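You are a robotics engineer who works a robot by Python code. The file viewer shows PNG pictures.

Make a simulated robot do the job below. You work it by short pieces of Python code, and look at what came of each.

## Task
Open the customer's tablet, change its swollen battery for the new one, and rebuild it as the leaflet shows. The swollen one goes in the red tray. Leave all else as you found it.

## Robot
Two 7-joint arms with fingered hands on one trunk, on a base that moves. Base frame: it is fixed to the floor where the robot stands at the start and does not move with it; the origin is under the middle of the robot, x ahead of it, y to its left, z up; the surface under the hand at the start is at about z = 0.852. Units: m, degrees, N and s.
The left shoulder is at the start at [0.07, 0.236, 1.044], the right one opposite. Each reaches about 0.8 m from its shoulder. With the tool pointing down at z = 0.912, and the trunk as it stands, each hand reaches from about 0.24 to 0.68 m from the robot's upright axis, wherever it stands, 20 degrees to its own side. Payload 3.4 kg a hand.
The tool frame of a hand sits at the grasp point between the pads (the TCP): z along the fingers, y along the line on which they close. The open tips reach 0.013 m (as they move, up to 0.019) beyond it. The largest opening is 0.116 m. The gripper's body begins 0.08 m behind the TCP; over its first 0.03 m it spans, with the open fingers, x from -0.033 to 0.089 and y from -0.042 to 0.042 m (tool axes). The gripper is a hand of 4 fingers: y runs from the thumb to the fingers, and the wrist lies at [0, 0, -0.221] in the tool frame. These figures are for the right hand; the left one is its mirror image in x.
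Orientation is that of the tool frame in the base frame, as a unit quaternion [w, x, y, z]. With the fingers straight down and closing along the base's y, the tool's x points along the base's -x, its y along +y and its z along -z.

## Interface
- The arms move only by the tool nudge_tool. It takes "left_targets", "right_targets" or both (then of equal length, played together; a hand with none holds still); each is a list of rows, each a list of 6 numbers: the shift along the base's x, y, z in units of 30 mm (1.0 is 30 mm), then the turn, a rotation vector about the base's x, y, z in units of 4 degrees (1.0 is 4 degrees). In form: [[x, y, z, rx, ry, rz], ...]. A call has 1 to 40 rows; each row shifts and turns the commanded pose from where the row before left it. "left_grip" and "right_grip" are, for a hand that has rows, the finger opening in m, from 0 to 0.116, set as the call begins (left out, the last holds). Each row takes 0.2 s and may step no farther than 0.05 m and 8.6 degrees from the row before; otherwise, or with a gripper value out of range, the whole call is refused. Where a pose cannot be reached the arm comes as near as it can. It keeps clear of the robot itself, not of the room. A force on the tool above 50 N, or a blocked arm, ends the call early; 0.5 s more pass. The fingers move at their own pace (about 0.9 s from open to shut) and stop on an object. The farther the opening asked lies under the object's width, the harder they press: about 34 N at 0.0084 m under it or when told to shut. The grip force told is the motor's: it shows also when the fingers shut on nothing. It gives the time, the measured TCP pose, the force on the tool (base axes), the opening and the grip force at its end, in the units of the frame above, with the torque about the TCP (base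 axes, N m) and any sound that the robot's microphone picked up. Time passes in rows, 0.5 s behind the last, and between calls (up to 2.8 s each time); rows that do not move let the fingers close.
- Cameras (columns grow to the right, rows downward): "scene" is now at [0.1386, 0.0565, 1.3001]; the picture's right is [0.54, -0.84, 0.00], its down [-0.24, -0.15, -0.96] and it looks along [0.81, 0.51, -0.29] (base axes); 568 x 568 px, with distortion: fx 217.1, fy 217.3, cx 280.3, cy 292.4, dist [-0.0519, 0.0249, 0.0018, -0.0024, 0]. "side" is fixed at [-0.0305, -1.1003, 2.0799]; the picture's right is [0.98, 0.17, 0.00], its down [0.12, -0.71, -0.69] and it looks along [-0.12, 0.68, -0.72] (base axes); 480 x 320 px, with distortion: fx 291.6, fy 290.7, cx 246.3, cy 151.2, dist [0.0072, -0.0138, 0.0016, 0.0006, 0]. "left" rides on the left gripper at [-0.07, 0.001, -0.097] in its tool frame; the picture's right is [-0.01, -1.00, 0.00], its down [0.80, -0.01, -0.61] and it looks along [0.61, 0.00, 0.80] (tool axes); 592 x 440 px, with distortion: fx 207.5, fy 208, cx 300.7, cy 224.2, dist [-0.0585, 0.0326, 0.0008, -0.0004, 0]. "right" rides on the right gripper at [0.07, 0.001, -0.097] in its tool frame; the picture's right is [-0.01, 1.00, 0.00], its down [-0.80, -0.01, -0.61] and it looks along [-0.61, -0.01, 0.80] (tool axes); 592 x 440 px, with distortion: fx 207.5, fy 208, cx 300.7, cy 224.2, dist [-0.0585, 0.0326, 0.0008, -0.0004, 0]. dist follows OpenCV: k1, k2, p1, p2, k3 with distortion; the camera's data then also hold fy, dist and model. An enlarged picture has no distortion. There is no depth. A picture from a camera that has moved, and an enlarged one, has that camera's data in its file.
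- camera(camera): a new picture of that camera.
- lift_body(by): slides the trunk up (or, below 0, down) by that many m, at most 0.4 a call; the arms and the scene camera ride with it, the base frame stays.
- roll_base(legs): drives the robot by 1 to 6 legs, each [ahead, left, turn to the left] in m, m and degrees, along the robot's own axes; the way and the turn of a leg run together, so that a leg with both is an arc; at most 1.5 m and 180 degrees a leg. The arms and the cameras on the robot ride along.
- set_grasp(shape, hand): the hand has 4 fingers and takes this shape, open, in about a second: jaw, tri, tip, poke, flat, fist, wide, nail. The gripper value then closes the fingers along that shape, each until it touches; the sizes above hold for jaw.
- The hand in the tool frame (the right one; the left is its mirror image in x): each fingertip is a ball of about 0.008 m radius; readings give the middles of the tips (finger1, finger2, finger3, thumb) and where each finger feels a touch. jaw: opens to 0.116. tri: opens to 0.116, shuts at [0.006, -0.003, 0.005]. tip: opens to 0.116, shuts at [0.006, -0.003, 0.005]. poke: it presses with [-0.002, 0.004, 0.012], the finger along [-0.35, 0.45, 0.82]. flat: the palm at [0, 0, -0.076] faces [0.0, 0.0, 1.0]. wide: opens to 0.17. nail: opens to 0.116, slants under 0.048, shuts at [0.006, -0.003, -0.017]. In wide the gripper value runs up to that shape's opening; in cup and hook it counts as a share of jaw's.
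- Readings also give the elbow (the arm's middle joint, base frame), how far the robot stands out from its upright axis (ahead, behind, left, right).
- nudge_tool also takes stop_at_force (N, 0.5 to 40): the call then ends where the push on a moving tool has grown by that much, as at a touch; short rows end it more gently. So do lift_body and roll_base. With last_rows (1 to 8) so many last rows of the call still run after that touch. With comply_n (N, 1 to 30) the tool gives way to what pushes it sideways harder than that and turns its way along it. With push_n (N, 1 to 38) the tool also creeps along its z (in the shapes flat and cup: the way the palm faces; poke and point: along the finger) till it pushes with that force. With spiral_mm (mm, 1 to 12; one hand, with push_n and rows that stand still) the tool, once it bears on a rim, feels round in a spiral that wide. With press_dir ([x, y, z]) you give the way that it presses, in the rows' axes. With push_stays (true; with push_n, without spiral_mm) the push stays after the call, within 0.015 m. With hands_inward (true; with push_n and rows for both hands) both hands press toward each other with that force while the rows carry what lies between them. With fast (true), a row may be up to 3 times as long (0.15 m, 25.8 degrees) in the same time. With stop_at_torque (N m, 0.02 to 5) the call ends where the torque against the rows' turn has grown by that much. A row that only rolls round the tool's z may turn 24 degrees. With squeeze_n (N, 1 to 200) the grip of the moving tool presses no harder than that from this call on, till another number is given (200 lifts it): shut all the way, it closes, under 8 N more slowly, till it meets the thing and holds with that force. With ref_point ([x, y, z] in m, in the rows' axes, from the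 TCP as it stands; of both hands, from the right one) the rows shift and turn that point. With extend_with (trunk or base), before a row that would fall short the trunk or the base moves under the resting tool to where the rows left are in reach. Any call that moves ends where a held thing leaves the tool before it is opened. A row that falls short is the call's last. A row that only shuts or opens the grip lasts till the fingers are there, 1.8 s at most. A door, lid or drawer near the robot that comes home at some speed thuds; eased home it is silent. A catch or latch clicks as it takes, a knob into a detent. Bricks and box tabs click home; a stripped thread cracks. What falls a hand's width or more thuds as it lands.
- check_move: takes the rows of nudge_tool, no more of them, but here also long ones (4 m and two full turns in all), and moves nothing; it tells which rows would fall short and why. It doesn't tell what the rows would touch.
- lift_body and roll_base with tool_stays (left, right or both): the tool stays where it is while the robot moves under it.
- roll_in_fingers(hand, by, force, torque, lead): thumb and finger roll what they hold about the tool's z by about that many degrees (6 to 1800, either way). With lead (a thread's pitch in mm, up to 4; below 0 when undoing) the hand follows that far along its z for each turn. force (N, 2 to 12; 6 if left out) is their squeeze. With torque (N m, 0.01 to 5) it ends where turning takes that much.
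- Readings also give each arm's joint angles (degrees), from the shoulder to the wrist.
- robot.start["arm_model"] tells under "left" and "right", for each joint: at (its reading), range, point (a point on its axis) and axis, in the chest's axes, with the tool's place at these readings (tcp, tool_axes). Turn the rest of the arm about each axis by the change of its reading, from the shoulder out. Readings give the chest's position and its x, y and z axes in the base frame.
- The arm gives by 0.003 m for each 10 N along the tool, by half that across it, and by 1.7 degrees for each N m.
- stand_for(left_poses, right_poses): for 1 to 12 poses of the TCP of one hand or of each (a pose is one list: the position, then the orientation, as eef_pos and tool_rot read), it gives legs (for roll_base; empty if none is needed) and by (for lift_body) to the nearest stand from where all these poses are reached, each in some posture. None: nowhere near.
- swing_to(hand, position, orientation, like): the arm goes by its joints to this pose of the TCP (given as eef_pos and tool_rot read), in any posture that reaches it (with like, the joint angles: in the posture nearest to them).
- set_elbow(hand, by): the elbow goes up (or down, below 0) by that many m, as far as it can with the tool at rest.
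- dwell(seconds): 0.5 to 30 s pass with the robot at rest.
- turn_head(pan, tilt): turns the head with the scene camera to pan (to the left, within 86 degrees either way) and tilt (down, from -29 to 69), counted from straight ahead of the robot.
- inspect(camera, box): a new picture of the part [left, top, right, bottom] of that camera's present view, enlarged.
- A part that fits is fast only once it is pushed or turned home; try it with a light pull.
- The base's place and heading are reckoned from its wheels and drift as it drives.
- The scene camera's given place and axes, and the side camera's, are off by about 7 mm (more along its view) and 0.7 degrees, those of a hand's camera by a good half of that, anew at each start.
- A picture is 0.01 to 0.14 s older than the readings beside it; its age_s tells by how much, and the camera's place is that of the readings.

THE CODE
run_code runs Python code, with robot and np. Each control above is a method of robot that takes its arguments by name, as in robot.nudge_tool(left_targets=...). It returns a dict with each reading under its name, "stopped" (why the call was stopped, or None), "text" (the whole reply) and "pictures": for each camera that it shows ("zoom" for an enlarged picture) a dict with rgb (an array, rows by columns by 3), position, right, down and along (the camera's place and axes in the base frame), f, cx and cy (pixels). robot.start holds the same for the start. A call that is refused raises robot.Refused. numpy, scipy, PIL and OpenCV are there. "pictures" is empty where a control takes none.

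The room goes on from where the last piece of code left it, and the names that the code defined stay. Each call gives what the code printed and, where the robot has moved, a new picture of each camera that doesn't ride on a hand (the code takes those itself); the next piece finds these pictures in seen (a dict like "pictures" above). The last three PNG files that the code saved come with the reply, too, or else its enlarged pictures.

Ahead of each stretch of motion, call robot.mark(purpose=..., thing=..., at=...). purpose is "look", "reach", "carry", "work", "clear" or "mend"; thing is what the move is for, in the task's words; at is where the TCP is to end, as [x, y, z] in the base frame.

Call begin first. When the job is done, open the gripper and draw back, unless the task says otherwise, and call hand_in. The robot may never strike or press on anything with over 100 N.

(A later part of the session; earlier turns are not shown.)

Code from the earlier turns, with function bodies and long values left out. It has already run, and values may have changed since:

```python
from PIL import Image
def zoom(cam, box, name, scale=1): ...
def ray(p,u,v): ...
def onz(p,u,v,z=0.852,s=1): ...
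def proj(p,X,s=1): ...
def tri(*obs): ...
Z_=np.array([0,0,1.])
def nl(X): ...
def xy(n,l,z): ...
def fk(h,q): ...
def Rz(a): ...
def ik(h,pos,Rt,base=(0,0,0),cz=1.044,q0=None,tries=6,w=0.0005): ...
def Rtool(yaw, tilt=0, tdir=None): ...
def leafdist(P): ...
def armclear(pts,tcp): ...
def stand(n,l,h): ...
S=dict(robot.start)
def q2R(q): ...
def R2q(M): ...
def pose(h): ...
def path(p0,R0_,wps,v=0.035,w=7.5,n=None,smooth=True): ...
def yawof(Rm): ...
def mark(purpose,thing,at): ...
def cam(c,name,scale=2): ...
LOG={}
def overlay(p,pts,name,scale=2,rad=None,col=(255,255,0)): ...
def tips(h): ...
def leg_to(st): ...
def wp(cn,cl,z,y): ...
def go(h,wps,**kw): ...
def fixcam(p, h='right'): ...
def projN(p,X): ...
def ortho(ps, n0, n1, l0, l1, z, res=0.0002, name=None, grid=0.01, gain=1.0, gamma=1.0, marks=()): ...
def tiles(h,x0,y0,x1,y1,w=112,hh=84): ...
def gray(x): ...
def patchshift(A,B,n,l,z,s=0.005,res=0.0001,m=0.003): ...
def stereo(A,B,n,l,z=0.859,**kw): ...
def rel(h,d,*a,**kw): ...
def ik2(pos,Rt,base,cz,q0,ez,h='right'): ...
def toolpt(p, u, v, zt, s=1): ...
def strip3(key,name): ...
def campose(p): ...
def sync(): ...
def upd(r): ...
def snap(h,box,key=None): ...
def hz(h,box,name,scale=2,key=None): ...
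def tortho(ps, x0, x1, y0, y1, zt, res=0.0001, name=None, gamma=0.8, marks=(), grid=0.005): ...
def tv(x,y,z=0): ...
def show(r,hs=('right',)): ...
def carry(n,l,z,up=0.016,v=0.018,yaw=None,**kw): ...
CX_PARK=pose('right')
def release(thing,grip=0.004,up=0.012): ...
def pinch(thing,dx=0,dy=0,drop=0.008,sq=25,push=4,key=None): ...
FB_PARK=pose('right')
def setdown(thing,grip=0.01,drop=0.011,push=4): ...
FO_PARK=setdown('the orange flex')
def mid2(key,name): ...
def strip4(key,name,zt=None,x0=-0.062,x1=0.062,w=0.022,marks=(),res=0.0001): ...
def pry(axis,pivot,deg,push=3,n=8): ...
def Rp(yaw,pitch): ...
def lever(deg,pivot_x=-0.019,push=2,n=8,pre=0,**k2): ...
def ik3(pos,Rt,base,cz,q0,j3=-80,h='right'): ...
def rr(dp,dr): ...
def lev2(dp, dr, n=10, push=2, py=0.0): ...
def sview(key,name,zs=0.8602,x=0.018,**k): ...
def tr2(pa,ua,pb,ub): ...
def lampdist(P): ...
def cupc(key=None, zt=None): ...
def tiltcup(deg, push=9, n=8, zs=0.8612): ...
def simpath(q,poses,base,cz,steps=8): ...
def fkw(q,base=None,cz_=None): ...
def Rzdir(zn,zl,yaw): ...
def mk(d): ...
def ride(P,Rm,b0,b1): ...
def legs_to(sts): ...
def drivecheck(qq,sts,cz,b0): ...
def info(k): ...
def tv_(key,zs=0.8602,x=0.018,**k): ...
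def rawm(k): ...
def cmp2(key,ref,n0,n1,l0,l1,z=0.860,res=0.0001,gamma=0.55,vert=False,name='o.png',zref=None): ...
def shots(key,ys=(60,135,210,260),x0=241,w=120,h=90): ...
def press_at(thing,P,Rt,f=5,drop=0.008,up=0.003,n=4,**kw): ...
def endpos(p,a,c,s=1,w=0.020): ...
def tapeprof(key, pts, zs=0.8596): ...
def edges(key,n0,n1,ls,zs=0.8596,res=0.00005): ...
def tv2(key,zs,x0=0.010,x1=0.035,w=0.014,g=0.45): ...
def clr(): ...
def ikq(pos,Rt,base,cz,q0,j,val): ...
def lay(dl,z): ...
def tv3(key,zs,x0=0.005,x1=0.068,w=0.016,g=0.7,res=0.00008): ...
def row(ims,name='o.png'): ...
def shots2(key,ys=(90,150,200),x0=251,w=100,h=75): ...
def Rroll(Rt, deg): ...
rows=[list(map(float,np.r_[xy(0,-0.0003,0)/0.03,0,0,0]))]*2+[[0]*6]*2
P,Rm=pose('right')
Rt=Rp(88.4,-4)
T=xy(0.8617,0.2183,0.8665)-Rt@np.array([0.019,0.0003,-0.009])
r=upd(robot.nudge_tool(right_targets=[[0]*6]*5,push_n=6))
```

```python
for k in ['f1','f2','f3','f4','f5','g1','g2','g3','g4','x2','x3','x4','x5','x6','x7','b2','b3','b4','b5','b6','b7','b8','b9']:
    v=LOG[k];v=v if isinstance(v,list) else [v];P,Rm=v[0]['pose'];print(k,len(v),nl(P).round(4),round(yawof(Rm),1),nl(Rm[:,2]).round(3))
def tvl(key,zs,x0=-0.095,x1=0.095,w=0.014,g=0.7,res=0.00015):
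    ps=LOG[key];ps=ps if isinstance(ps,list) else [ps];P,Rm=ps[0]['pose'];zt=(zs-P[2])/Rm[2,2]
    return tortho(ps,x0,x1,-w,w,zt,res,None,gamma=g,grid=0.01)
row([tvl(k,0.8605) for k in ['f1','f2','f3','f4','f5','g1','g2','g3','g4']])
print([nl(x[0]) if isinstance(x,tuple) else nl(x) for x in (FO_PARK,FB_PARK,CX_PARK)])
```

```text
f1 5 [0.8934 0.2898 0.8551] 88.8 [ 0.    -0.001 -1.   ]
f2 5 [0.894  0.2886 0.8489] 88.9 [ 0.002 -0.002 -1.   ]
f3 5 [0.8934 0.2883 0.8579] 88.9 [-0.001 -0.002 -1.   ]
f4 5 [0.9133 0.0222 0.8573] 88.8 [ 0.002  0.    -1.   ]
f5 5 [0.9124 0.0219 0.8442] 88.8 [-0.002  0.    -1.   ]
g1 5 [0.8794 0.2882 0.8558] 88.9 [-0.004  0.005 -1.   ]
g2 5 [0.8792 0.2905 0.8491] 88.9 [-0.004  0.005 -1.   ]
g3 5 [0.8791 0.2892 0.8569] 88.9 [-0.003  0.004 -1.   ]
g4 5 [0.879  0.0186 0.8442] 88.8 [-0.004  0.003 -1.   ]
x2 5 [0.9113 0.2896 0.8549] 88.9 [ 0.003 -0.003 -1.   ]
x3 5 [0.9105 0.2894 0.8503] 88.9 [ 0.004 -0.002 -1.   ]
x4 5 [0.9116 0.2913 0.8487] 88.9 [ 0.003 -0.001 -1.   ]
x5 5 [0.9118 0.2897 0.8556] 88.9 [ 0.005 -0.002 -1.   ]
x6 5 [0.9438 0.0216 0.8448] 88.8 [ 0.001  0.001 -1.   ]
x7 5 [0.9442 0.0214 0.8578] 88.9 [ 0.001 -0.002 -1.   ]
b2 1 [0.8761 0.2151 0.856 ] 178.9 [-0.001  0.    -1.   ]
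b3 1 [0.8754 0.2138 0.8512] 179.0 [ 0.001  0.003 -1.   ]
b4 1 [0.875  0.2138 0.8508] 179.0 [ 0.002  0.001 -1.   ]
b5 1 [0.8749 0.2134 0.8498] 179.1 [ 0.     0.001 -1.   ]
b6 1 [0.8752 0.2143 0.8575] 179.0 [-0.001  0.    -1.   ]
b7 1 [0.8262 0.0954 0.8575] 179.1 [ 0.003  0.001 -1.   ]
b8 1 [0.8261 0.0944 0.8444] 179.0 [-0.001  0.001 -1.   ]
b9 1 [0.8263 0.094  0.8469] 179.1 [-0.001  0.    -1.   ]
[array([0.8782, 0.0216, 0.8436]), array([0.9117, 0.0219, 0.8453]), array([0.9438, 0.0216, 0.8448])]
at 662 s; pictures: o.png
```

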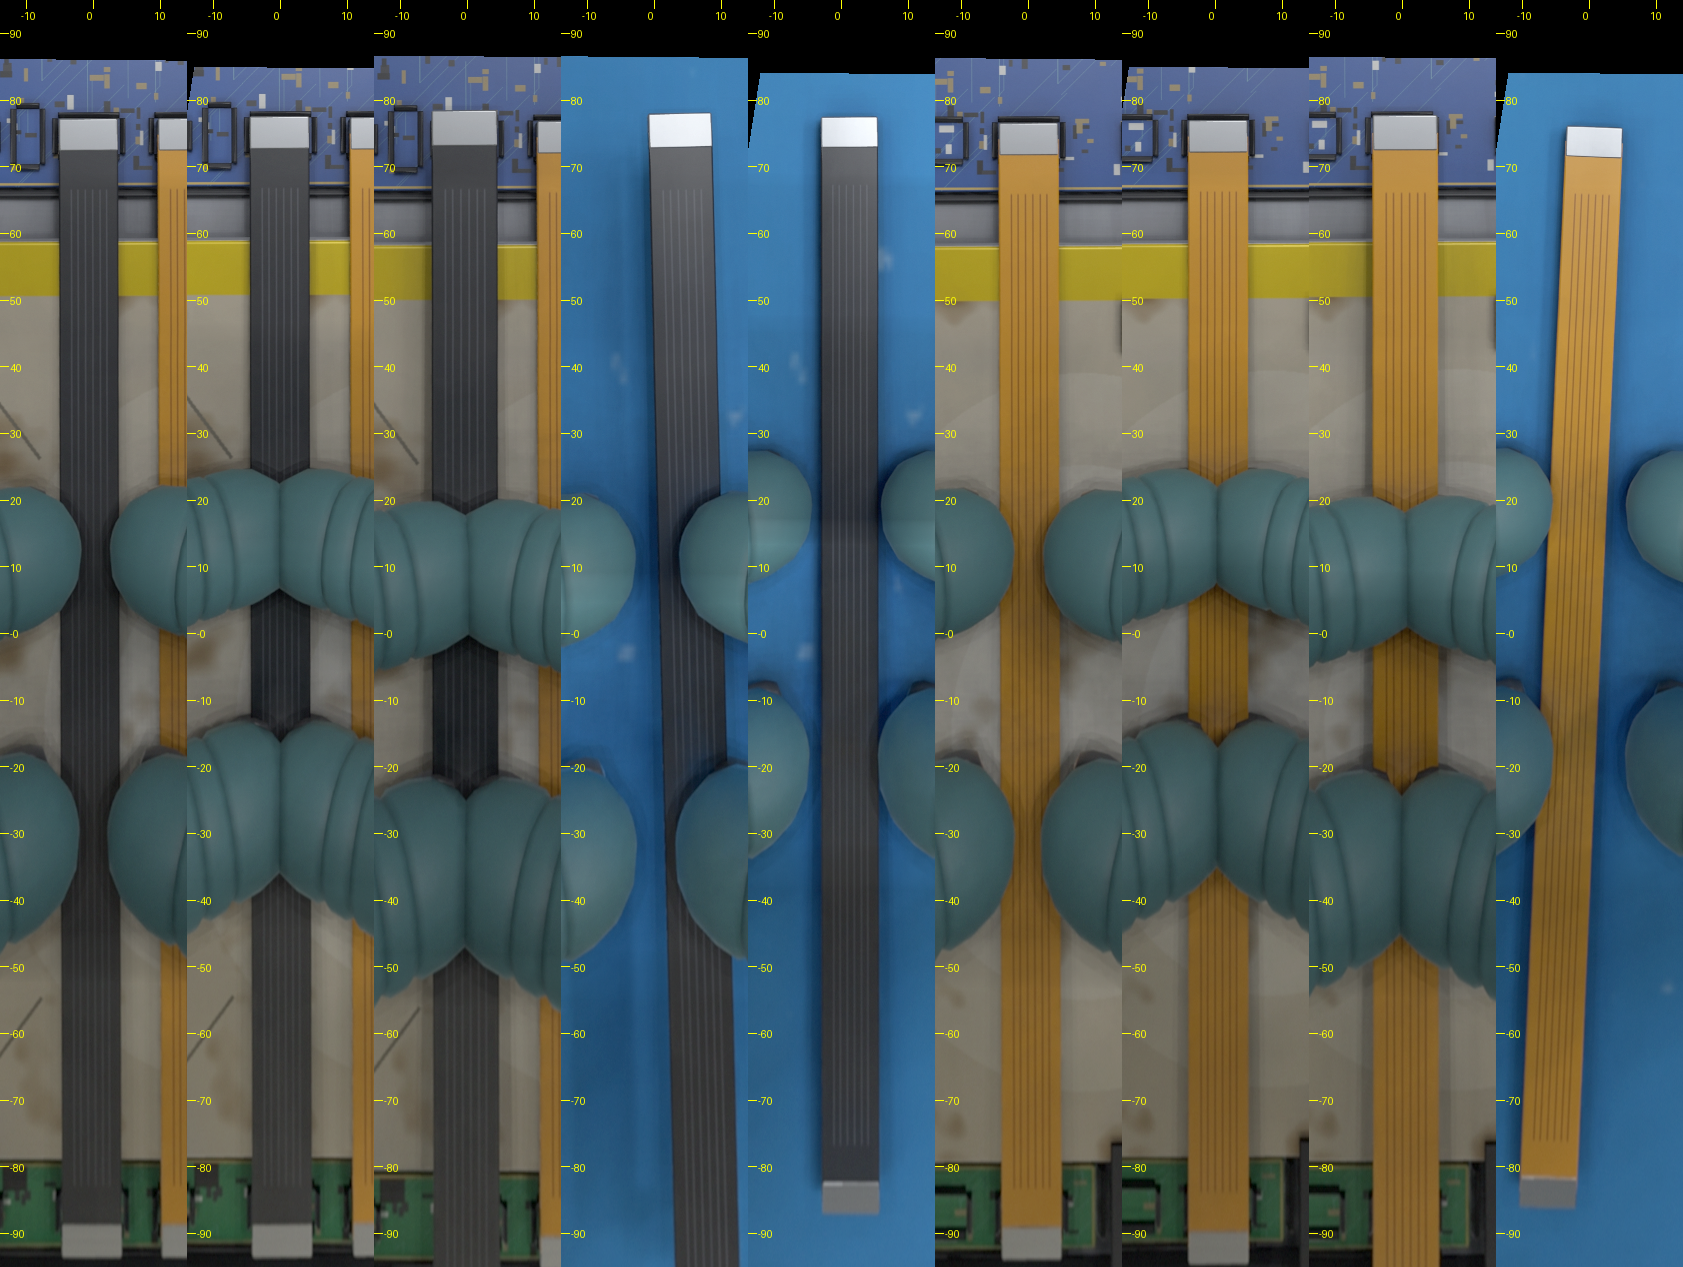

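```python
Rt=Rp(86.2,0)
wps=[(xy(0.863,0.235,0.866),Rp(88,-3)),(xy(0.872,0.13,0.876),Rp(87,-1)),(xy(0.881,0.03,0.866),Rt),(xy(0.8815,0.0195,0.853),Rt)]
mark('reach','orange flex cable',xy(0.8815,0.0195,0.844))
r=go('right',wps,v=0.026,grip=0.0035,hold=2);print(clr())
def shots5(key): return shots(key,(0,68,136,204,272),251,100,75)
def ends(key,zs,zs2=None,w=0.010,g=0.7,res=0.00005):
    ps=LOG[key];P,Rm=ps[0]['pose'];out=[]
    for x0,x1 in((0.06,0.086),(0.005,0.031),(-0.031,-0.005),(-0.103,-0.077)):
        zt=(zs-(P+Rm[:,0]*(x0+x1)/2)[2])/Rm[2,2];out.append(tortho(ps,x0,x1,-w,w,zt,res,None,gamma=g,grid=0.002))
    return out
shots5('e1');row(ends('e1',0.855))
```

```text
right nl [0.8835 0.0188 0.8501] yaw 86.4 z [-0.005  0.005 -1.   ] F [ 0.  -0.5  0.1] T [-0.01, -0.01, 0.04] w 0.0035 gf 0.0 q [21, 130, -102, 98, -21, 31, 11] elb 0.22
  t 665.1 right_mean force: [0.06, -0.27, -0.51]
0.139
e1 [0.8835 0.0188 0.8501] 86.39
at 665 s; pictures: scene, side, o.png
```

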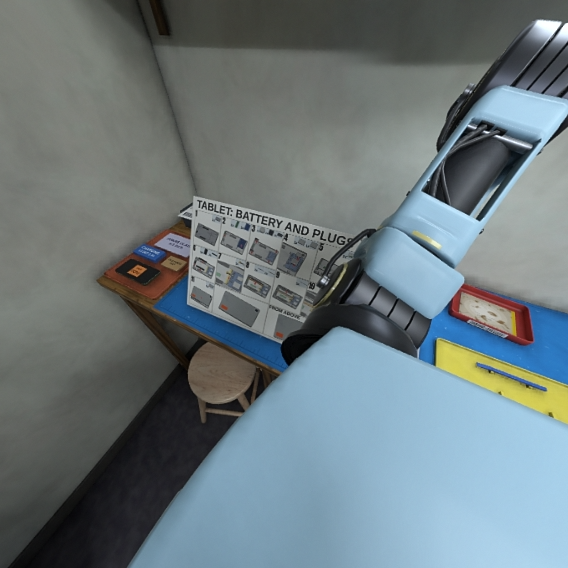

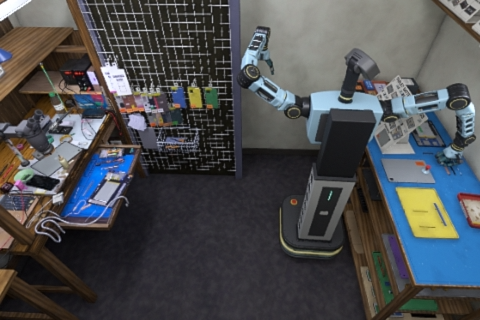

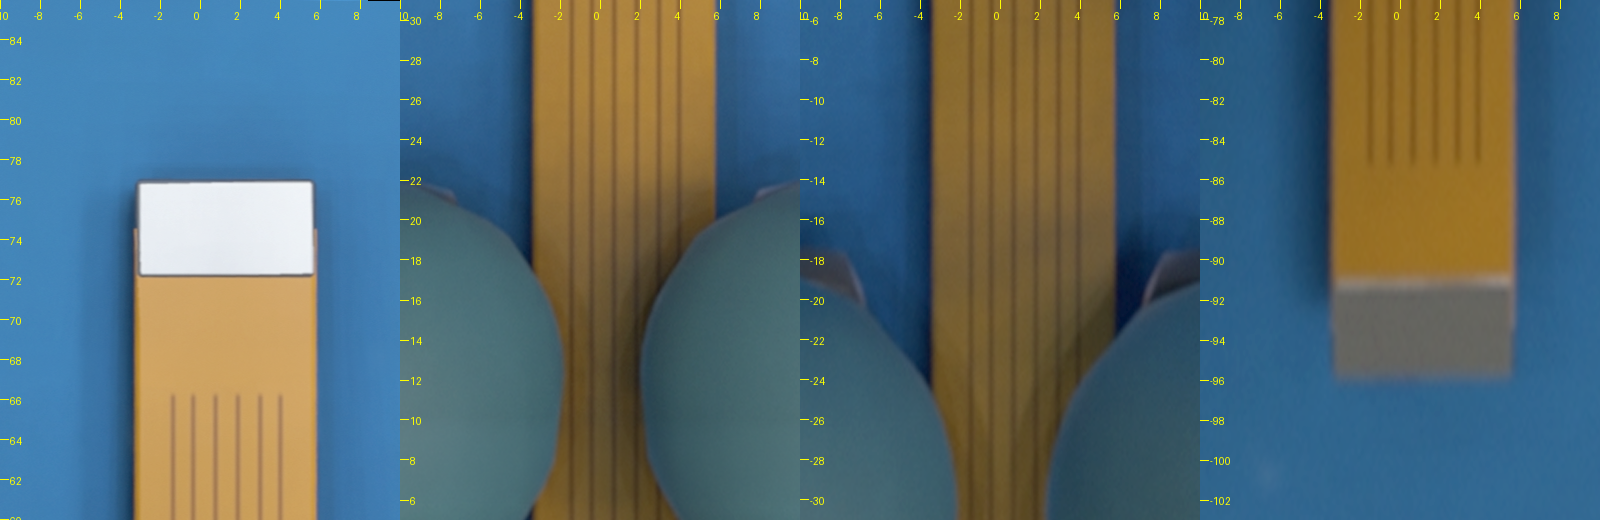

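```python
r=rel('right',tv(0,0.001,-0.009),7,stop_at_force=1.5)
r=upd(robot.nudge_tool(right_targets=[[0]*6]*3,right_grip=0.0,squeeze_n=7));show(r);print(S['right_fingertips'])
mark('carry','orange flex cable',xy(0.886,0.293,0.85))
r=rel('right',[0,0,0.012],4,hold=1)
shots5('e2');row(ends('e2',pose('right')[0][2]+0.0105))
```

```text
right nl [0.8826 0.0192 0.8443] yaw 86.5 z [-0.006  0.005 -1.   ] F [ 0.1 -0.4  1.4] T [0.02, 0.0, -0.03] w 0.0037 gf 0.1 q [21, 128, -103, 98, -21, 30, 11] elb 0.21
  t 667.2 right_touch: [[0.0198, 0.0053, -0.0127], [-0.0189, 0.0044, -0.0117], -, -] | stopped in row 7 (right hand): the force on the tool changed by as much as was asked
right nl [0.8836 0.0185 0.8446] yaw 86.5 z [-0.005  0.004 -1.   ] F [ 0.1 -0.5  3.2] T [0.0, 0.01, 0.04] w 0.0001 gf 7.2 q [21, 129, -103, 98, -21, 30, 11] elb 0.21
  t 668.2 right_mean force: [0.39, 0.03, 3.13] | right_touch: [-, [-0.0198, 0.0038, -0.0133], -, [0.0203, -0.0012, -0.0128]]
[[0.0184, 0.0075, -0.0175], [-0.0186, 0.0067, -0.0182], [-0.0187, -0.0059, -0.0186], [0.0186, -0.0054, -0.0178]]
right nl [0.8825 0.0187 0.8545] yaw 86.3 z [-0.008  0.003 -1.   ] F [-0.6  0.   0.1] T [0.01, 0.0, -0.02] w 0.0001 gf 7.1 q [20, 130, -102, 99, -21, 31, 11] elb 0.22
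  t 669.6 right_touch: [-, -, [-0.02, -0.0024, -0.0127], -]
e2 [0.8825 0.0187 0.8545] 86.34
at 670 s; pictures: scene, side, o.png
```

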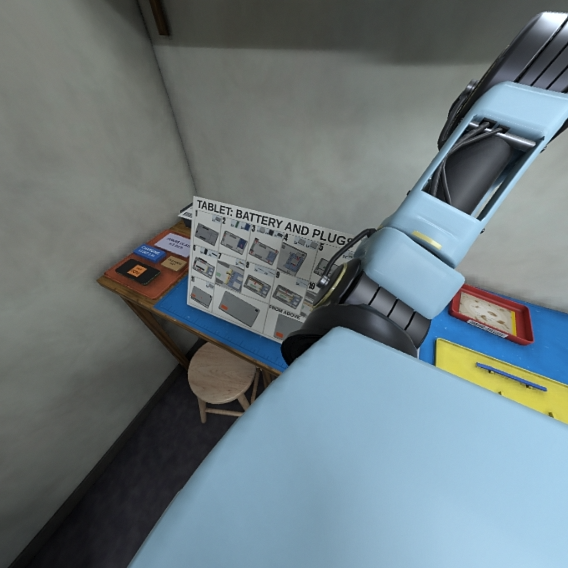

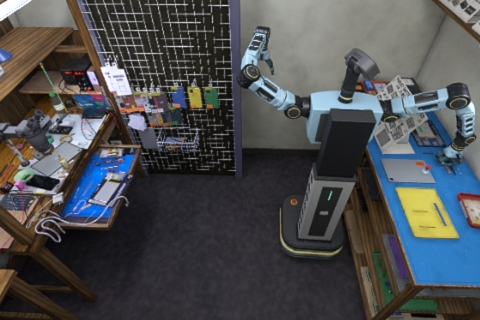

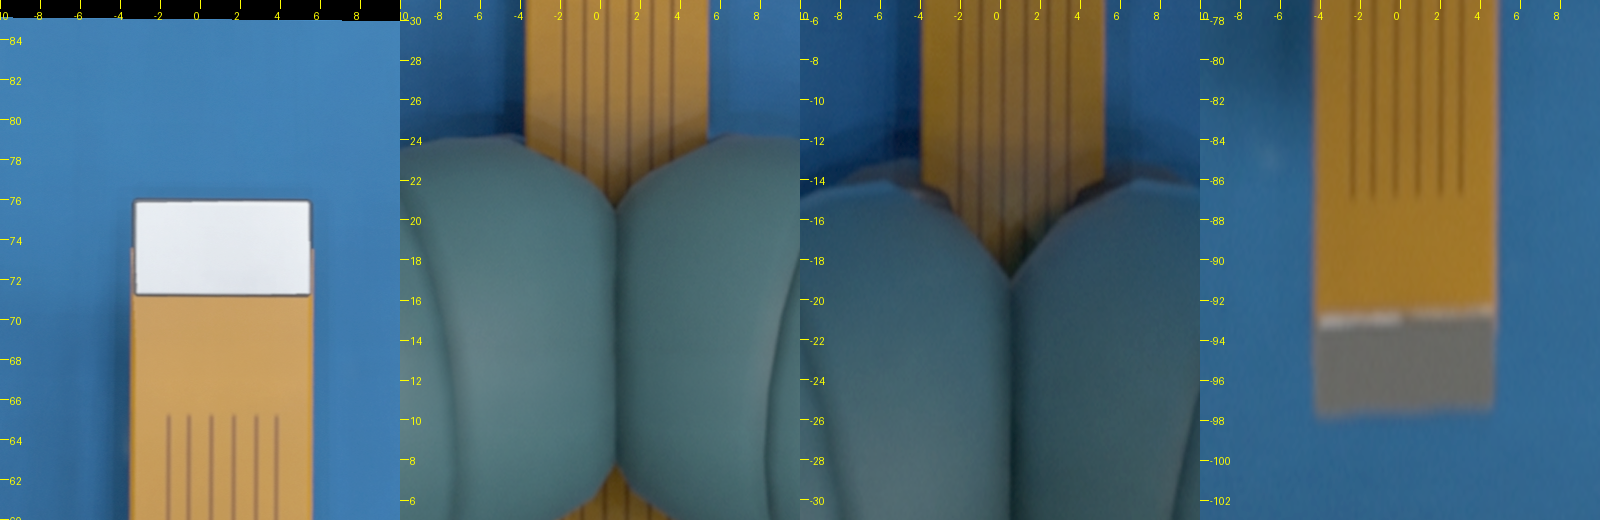

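```python
Rt=Rp(88.8,0);T=xy(0.8842,0.2911,0.8555)
r=go('right',[(xy(0.883,0.04,0.868),Rp(86.6,0)),(T+xy(0,-0.025,0.012),Rt),(T,Rt)],v=0.016,hold=2);print(clr())
def endsb(key,n,lr=0.2176,ll=0.3815,z=0.858,name='o.png',res=0.00004,wn=0.012,wl=0.012,g=0.7,ref=None):
    ims=[]
    for k,nn,l in ((key,n+0.0043,ll),(key,n,lr)):
        ortho(LOG[k],nn-wn,nn+wn,l-wl,l+wl,z,res,'tmp.bmp',gamma=g if l<0.3 else g*0.75,grid=0.002);ims.append(Image.open('tmp.bmp').copy())
    row(ims,name)
shots5('e3');endsb('e3',0.8815);endsb('g1',0.878,0.214,0.378,name='o1.png')
```

```text
right nl [0.8843 0.2929 0.8552] yaw 88.3 z [ 0.002  0.004 -1.   ] F [-0.4  0.3  0.4] T [-0.03, -0.01, 0.0] w 0.0001 gf 6.8 q [-24, 122, -39, 84, -29, 40, 49] elb 0.17
  t 674.3 right_mean force: [0.14, 0.53, -0.21] | right_touch: [-, -, [-0.0205, -0.0025, -0.0125], -]
0.115
e3 [0.8843 0.2929 0.8552] 88.3
at 674 s; pictures: scene, side, o.png, o1.png
```

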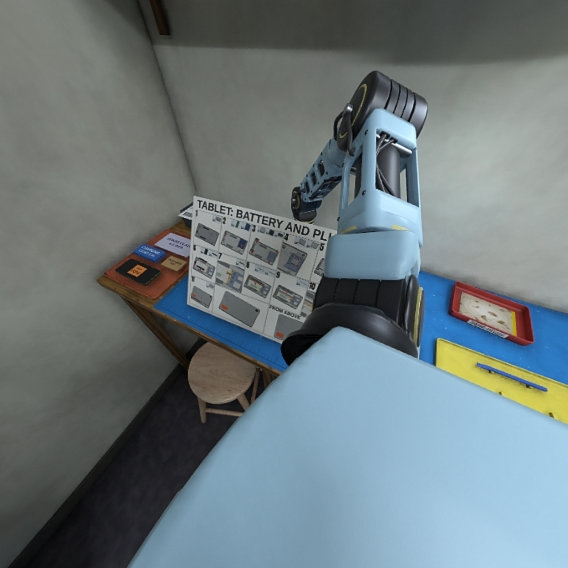

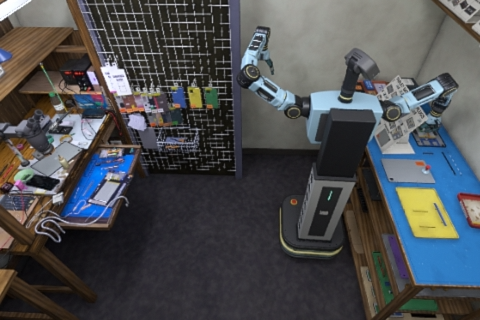

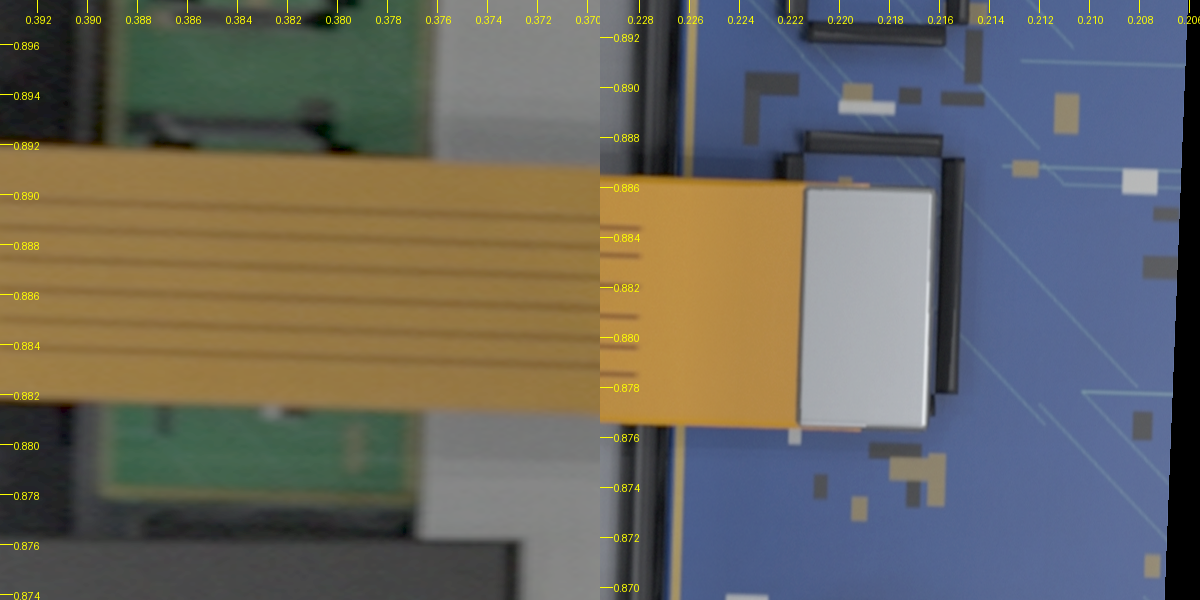

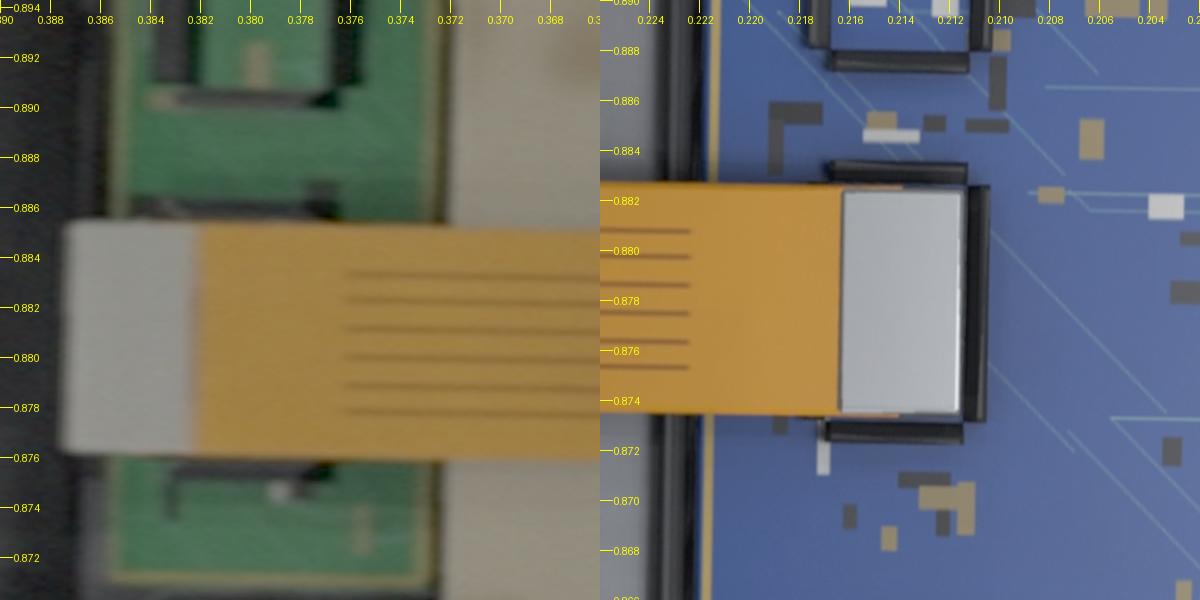

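```python
r=rel('right',xy(0.0012,-0.0007,-0.003),3,hold=2,rot=(0,0,0.24))
shots5('e4');endsb('e4',0.8815)
```

```text
right nl [0.8852 0.2908 0.8535] yaw 88.8 z [ 0.001  0.005 -1.   ] F [-1.  -0.4 -0.1] T [0.01, 0.0, 0.02] w 0.0001 gf 7.1 q [-24, 122, -39, 84, -30, 40, 48] elb 0.17
  t 675.3 right_mean force: [-0.11, 0.24, -0.13] | right_touch: [-, -, [-0.0203, -0.0025, -0.0132], -]
e4 [0.8852 0.2908 0.8535] 88.78
at 675 s; pictures: scene, side, o.png
```

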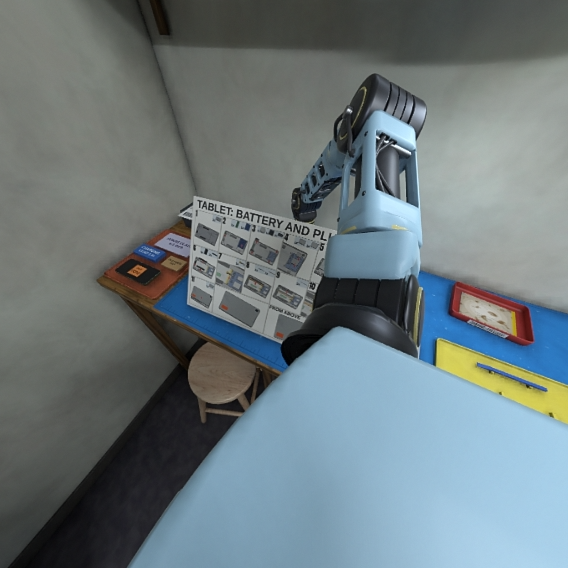

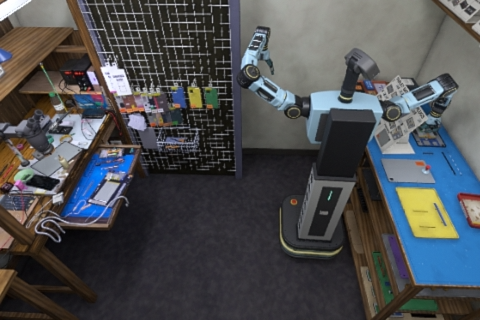

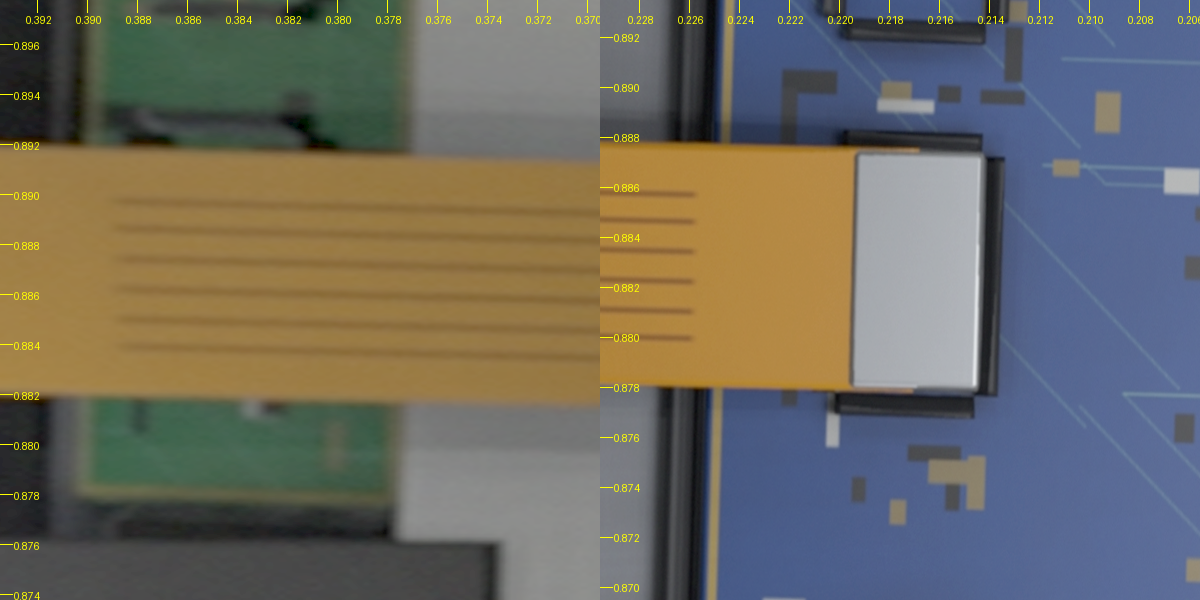

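```python
r=rel('right',xy(0.00033,0,-0.001),2,hold=2,rot=(0,0,-0.27))
shots5('e5');endsb('e5',0.8815,name='o1.png')
r=rel('right',[0,0,-0.005],6,stop_at_force=1.2)
shots5('e6');endsb('e6',0.8815)
```

```text
right nl [0.8856 0.2909 0.852 ] yaw 88.8 z [ 0.001  0.003 -1.   ] F [ 0.1 -0.2 -0.1] T [-0.01, 0.0, -0.02] w 0.0001 gf 7.1 q [-24, 122, -38, 83, -30, 40, 48] elb 0.17
  t 676.2 right_mean force: [0.0, -0.07, 0.33] | right_touch: [-, -, [-0.0192, -0.003, -0.0124], -]
e5 [0.8856 0.2909 0.852 ] 88.82
right nl [0.8857 0.2905 0.8483] yaw 88.8 z [ 0.     0.003 -1.   ] F [-1.7  1.1 -0.7] T [0.02, 0.02, 0.01] w 0.0001 gf 7.2 q [-25, 121, -38, 83, -30, 40, 48] elb 0.17
  t 677.8 right_touch: [-, -, [-0.0197, -0.0024, -0.0129], -] | heard: snap | stopped in row 6 (right hand): the force on the tool changed by as much as was asked
e6 [0.8857 0.2905 0.8483] 88.79
at 678 s; pictures: scene, side, o1.png, o.png
```

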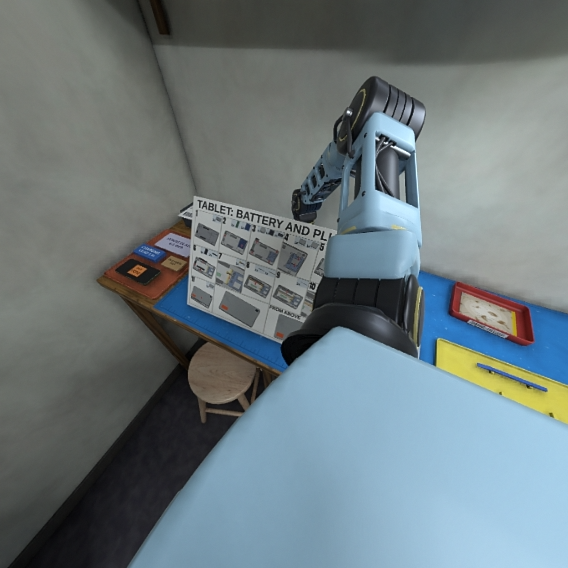

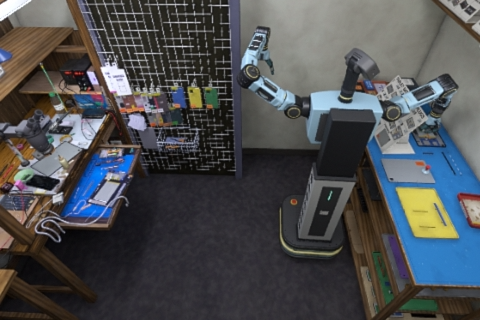

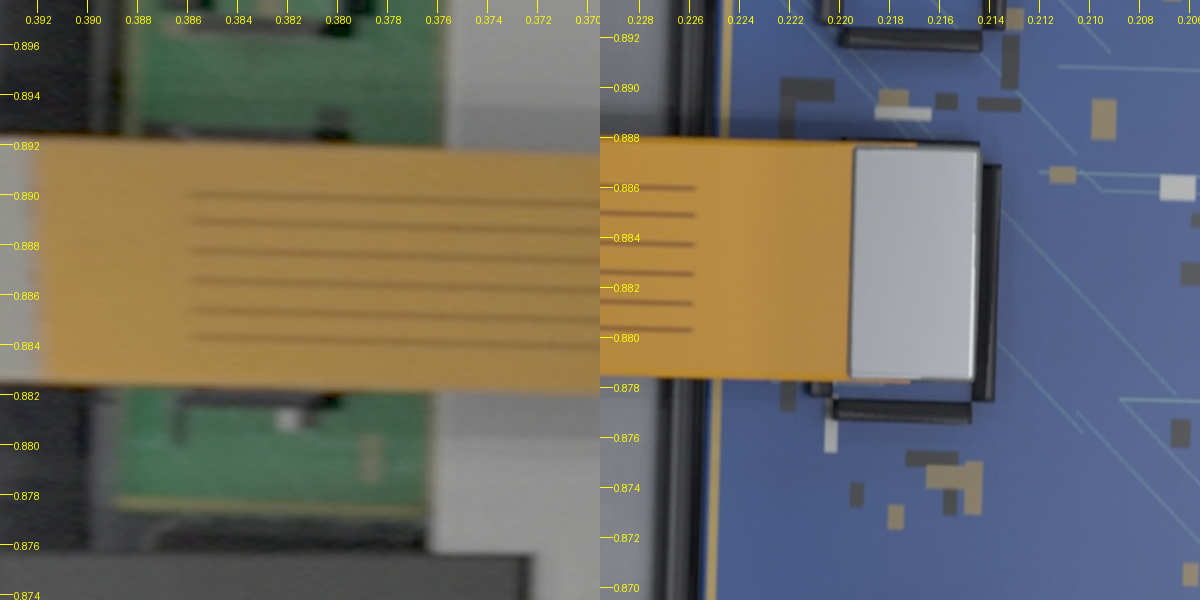

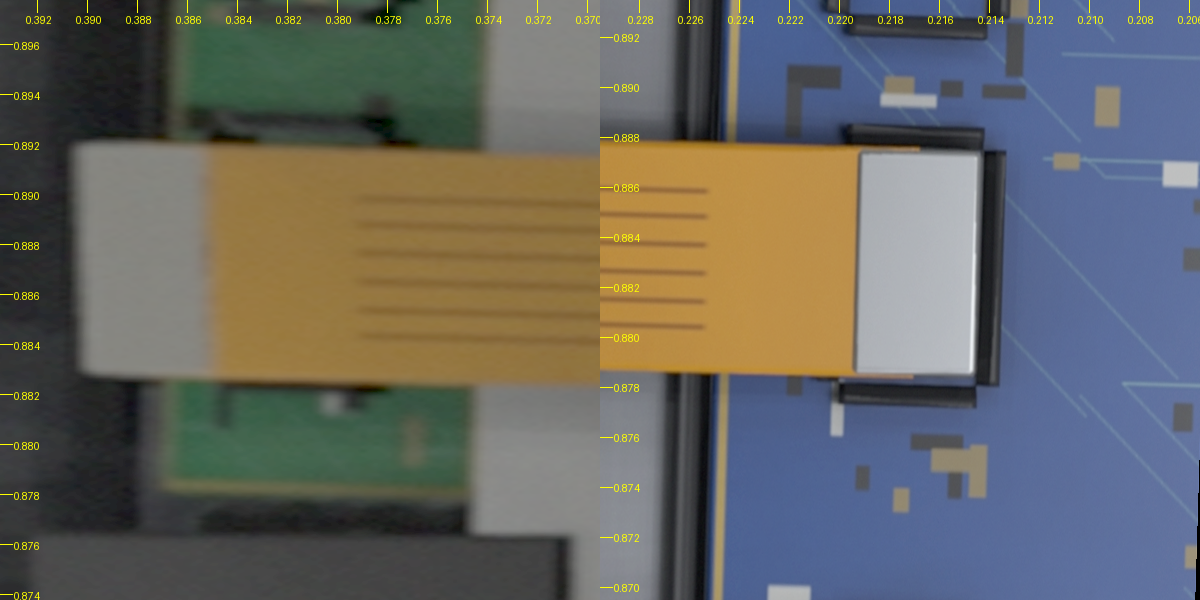

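```python
P,Rm=pose('right');mark('work','press the orange flex home, light pull',P)
r=upd(robot.nudge_tool(right_targets=[[0]*6]*4,push_n=5));show(r)
shots5('e7');endsb('e7',0.8815,name='o1.png')
r=rel('right',[0,0,0.0022],3,hold=4)
shots5('e8');endsb('e8',0.8815)
```

```text
right nl [0.885  0.2922 0.8482] yaw 88.8 z [ 0.002  0.003 -1.   ] F [-1.2  0.1  6. ] T [0.0, 0.05, -0.04] w 0.0001 gf 6.7 q [-25, 121, -38, 83, -30, 40, 48] elb 0.17
  t 678.8 right_mean force: [-1.69, -0.06, 3.72] | right_touch: [-, -, [-0.0202, -0.003, -0.0129], -]
e7 [0.885  0.2922 0.8482] 88.78
right nl [0.8852 0.2922 0.8483] yaw 88.8 z [ 0.001  0.004 -1.   ] F [-2.9 -0.2  1.9] T [0.02, -0.01, -0.02] w 0.0001 gf 6.8 q [-25, 121, -38, 83, -30, 40, 48] elb 0.17
  t 680.3 right_mean force: [-2.3, -0.71, 1.17] | right_touch: [-, -, [-0.0204, -0.0031, -0.0132], [0.0209, -0.0025, -0.0129]]
e8 [0.8852 0.2922 0.8483] 88.77
at 680 s; pictures: scene, side, o1.png, o.png
```

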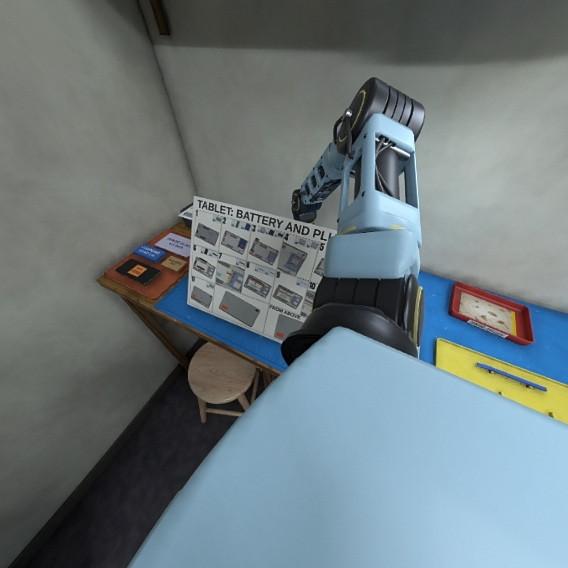

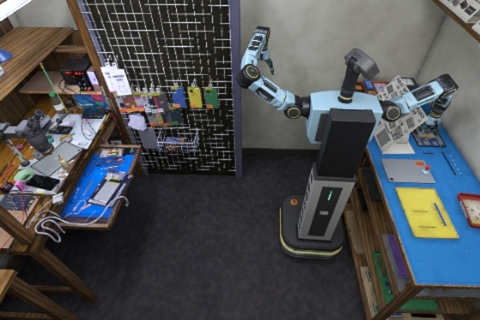

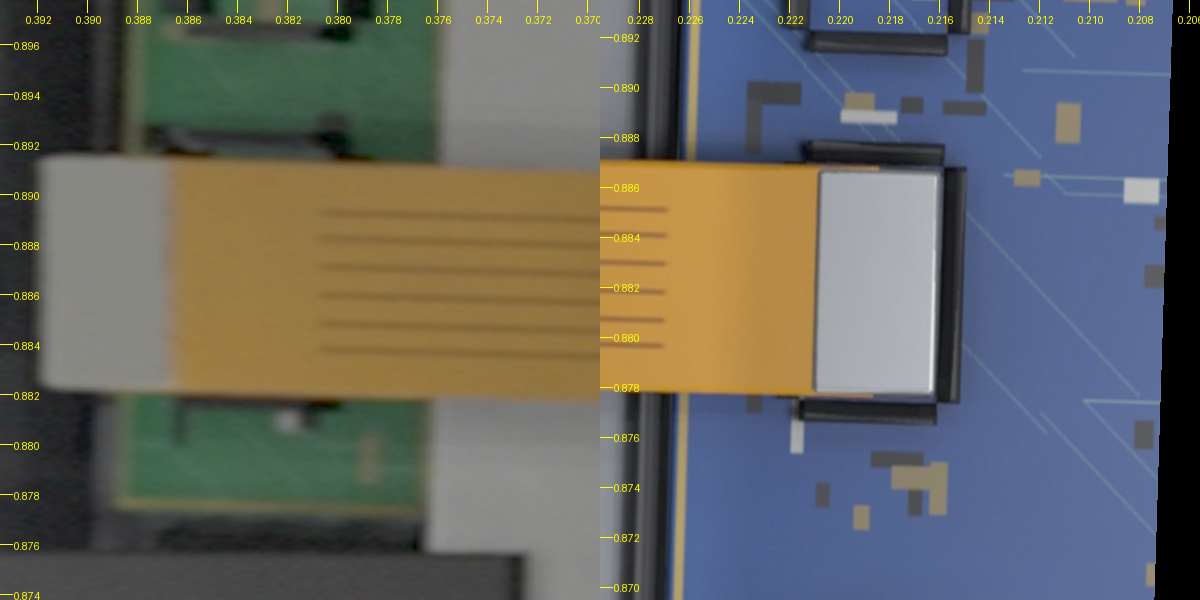

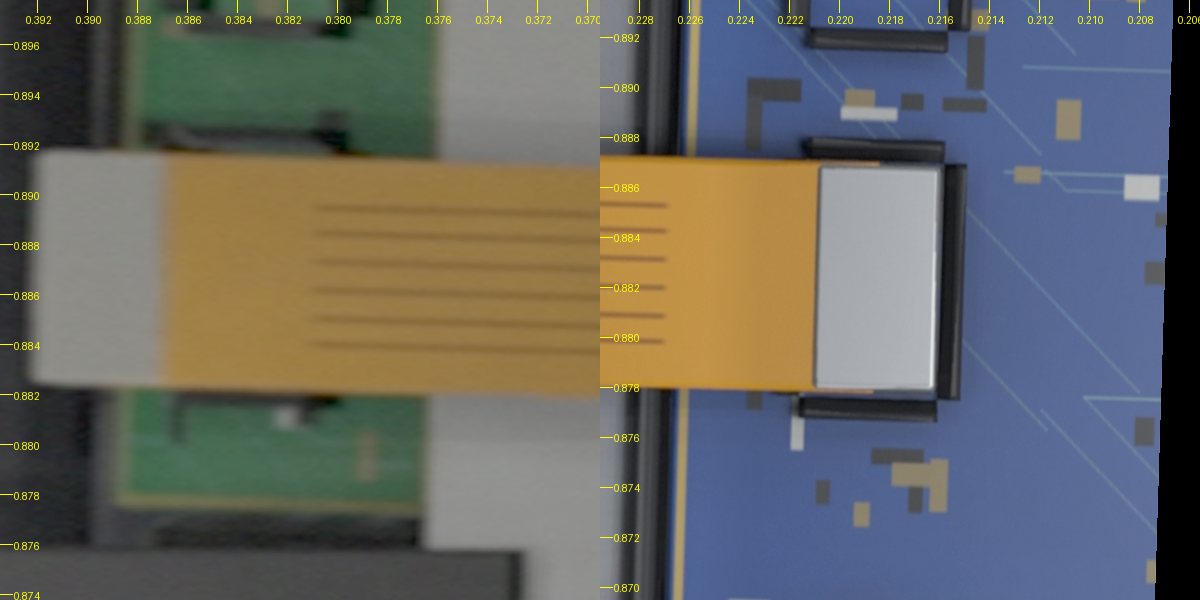

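```python
r=rel('right',xy(-0.0004,0,0.0011),2,hold=4)
shots5('e9');endsb('e9',0.8815);endsb('g2',0.878,0.214,0.378,name='o1.png')
```

```text
right nl [0.8851 0.2914 0.8493] yaw 88.8 z [ 0.001  0.004 -1.   ] F [-0.7 -0.9 -1.1] T [0.05, 0.03, -0.02] w 0.0001 gf 7.3 q [-25, 121, -38, 83, -30, 40, 48] elb 0.16
  t 681.6 right_mean force: [-0.8, -1.2, -0.87] | right_touch: [-, -, [-0.02, -0.0038, -0.0137], [0.0214, -0.0022, -0.0137]]
e9 [0.8851 0.2914 0.8493] 88.79
at 682 s; pictures: scene, side, o.png, o1.png
```

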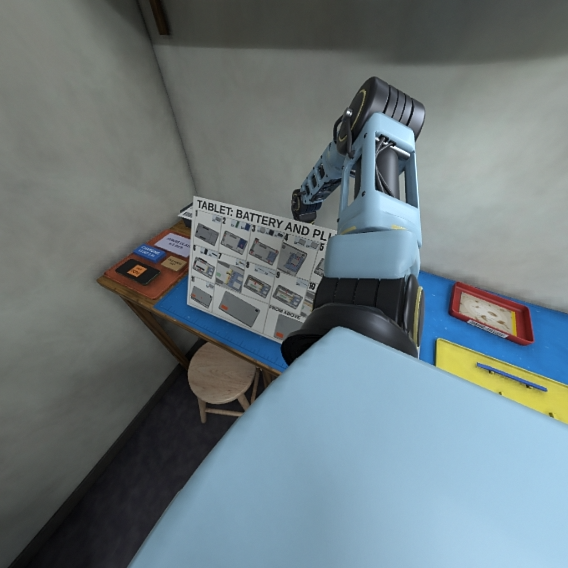

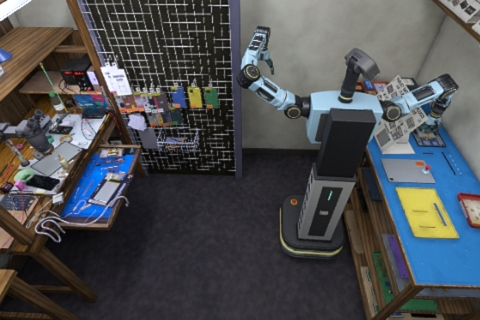

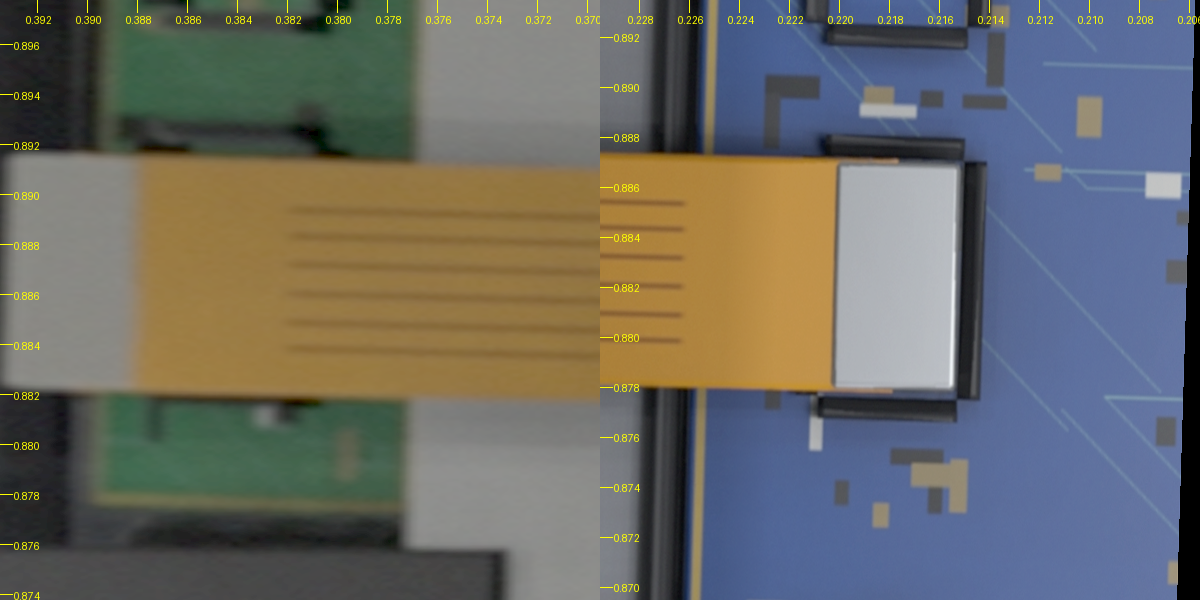

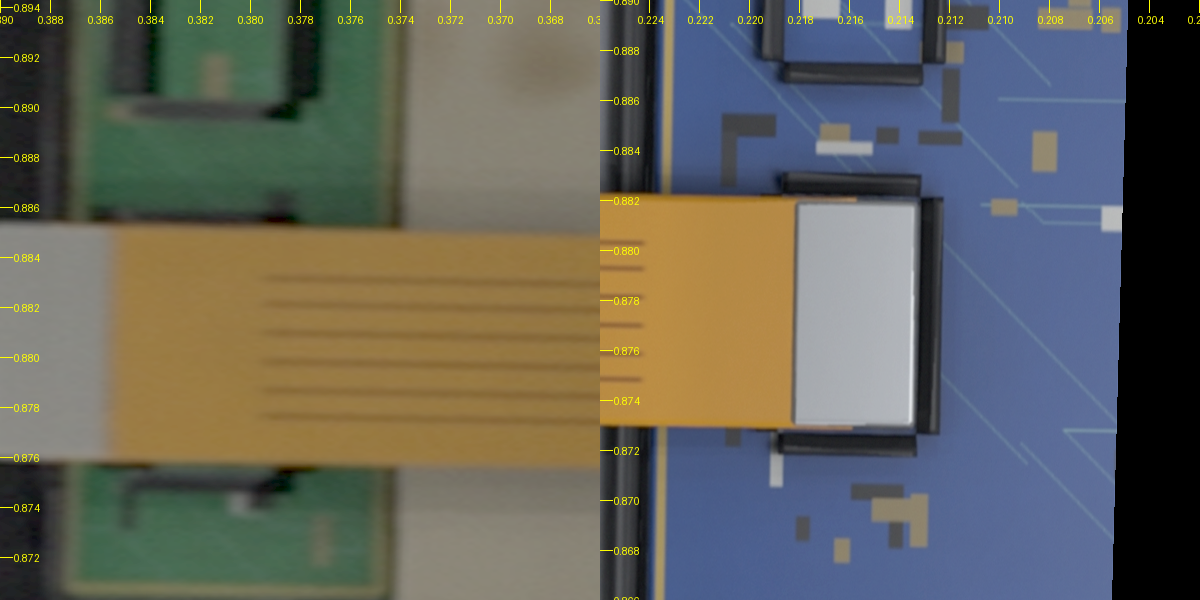

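```python
P,Rm=pose('right');mark('clear','orange flex cable',P+0.012*Z_)
r=upd(robot.nudge_tool(right_targets=[[0]*6]*3,push_n=3));show(r)
r=upd(robot.nudge_tool(right_targets=[[0]*6]*3,push_n=3,right_grip=0.005));show(r)
r=rel('right',[0,0,0.008],3,hold=1)
shots5('e10');endsb('e10',0.8815)
```

```text
right nl [0.8851 0.2915 0.849 ] yaw 88.8 z [ 0.003  0.005 -1.   ] F [ 0.  -2.3  5.4] T [0.02, 0.02, 0.0] w 0.0001 gf 7.3 q [-25, 121, -38, 83, -30, 40, 48] elb 0.16
  t 682.7 right_mean force: [0.26, -1.03, 1.98] | right_touch: [-, -, [-0.02, -0.0038, -0.0122], [0.0195, -0.0015, -0.0128]]
right nl [0.8846 0.2911 0.849 ] yaw 88.8 z [-0.     0.003 -1.   ] F [-0.4  0.4  3.7] T [-0.05, -0.02, -0.05] w 0.0069 gf 0.1 q [-25, 121, -38, 83, -30, 40, 48] elb 0.17
  t 683.8 right_mean force: [0.15, -0.26, 3.92] | right_touch: [[0.0197, 0.0071, -0.0088], [-0.0156, 0.0063, -0.0088], [-0.0165, -0.0078, -0.0086], [0.0187, -0.0082, -0.0082]]
right nl [0.8848 0.2902 0.8564] yaw 88.9 z [ 0.002  0.005 -1.   ] F [ 0.6 -0.1  0. ] T [-0.01, 0.03, 0.0] w 0.0051 gf 0.1 q [-24, 122, -39, 84, -30, 41, 48] elb 0.17
  t 684.8 
e10 [0.8848 0.2902 0.8564] 88.87
at 685 s; pictures: scene, side, o.png
```

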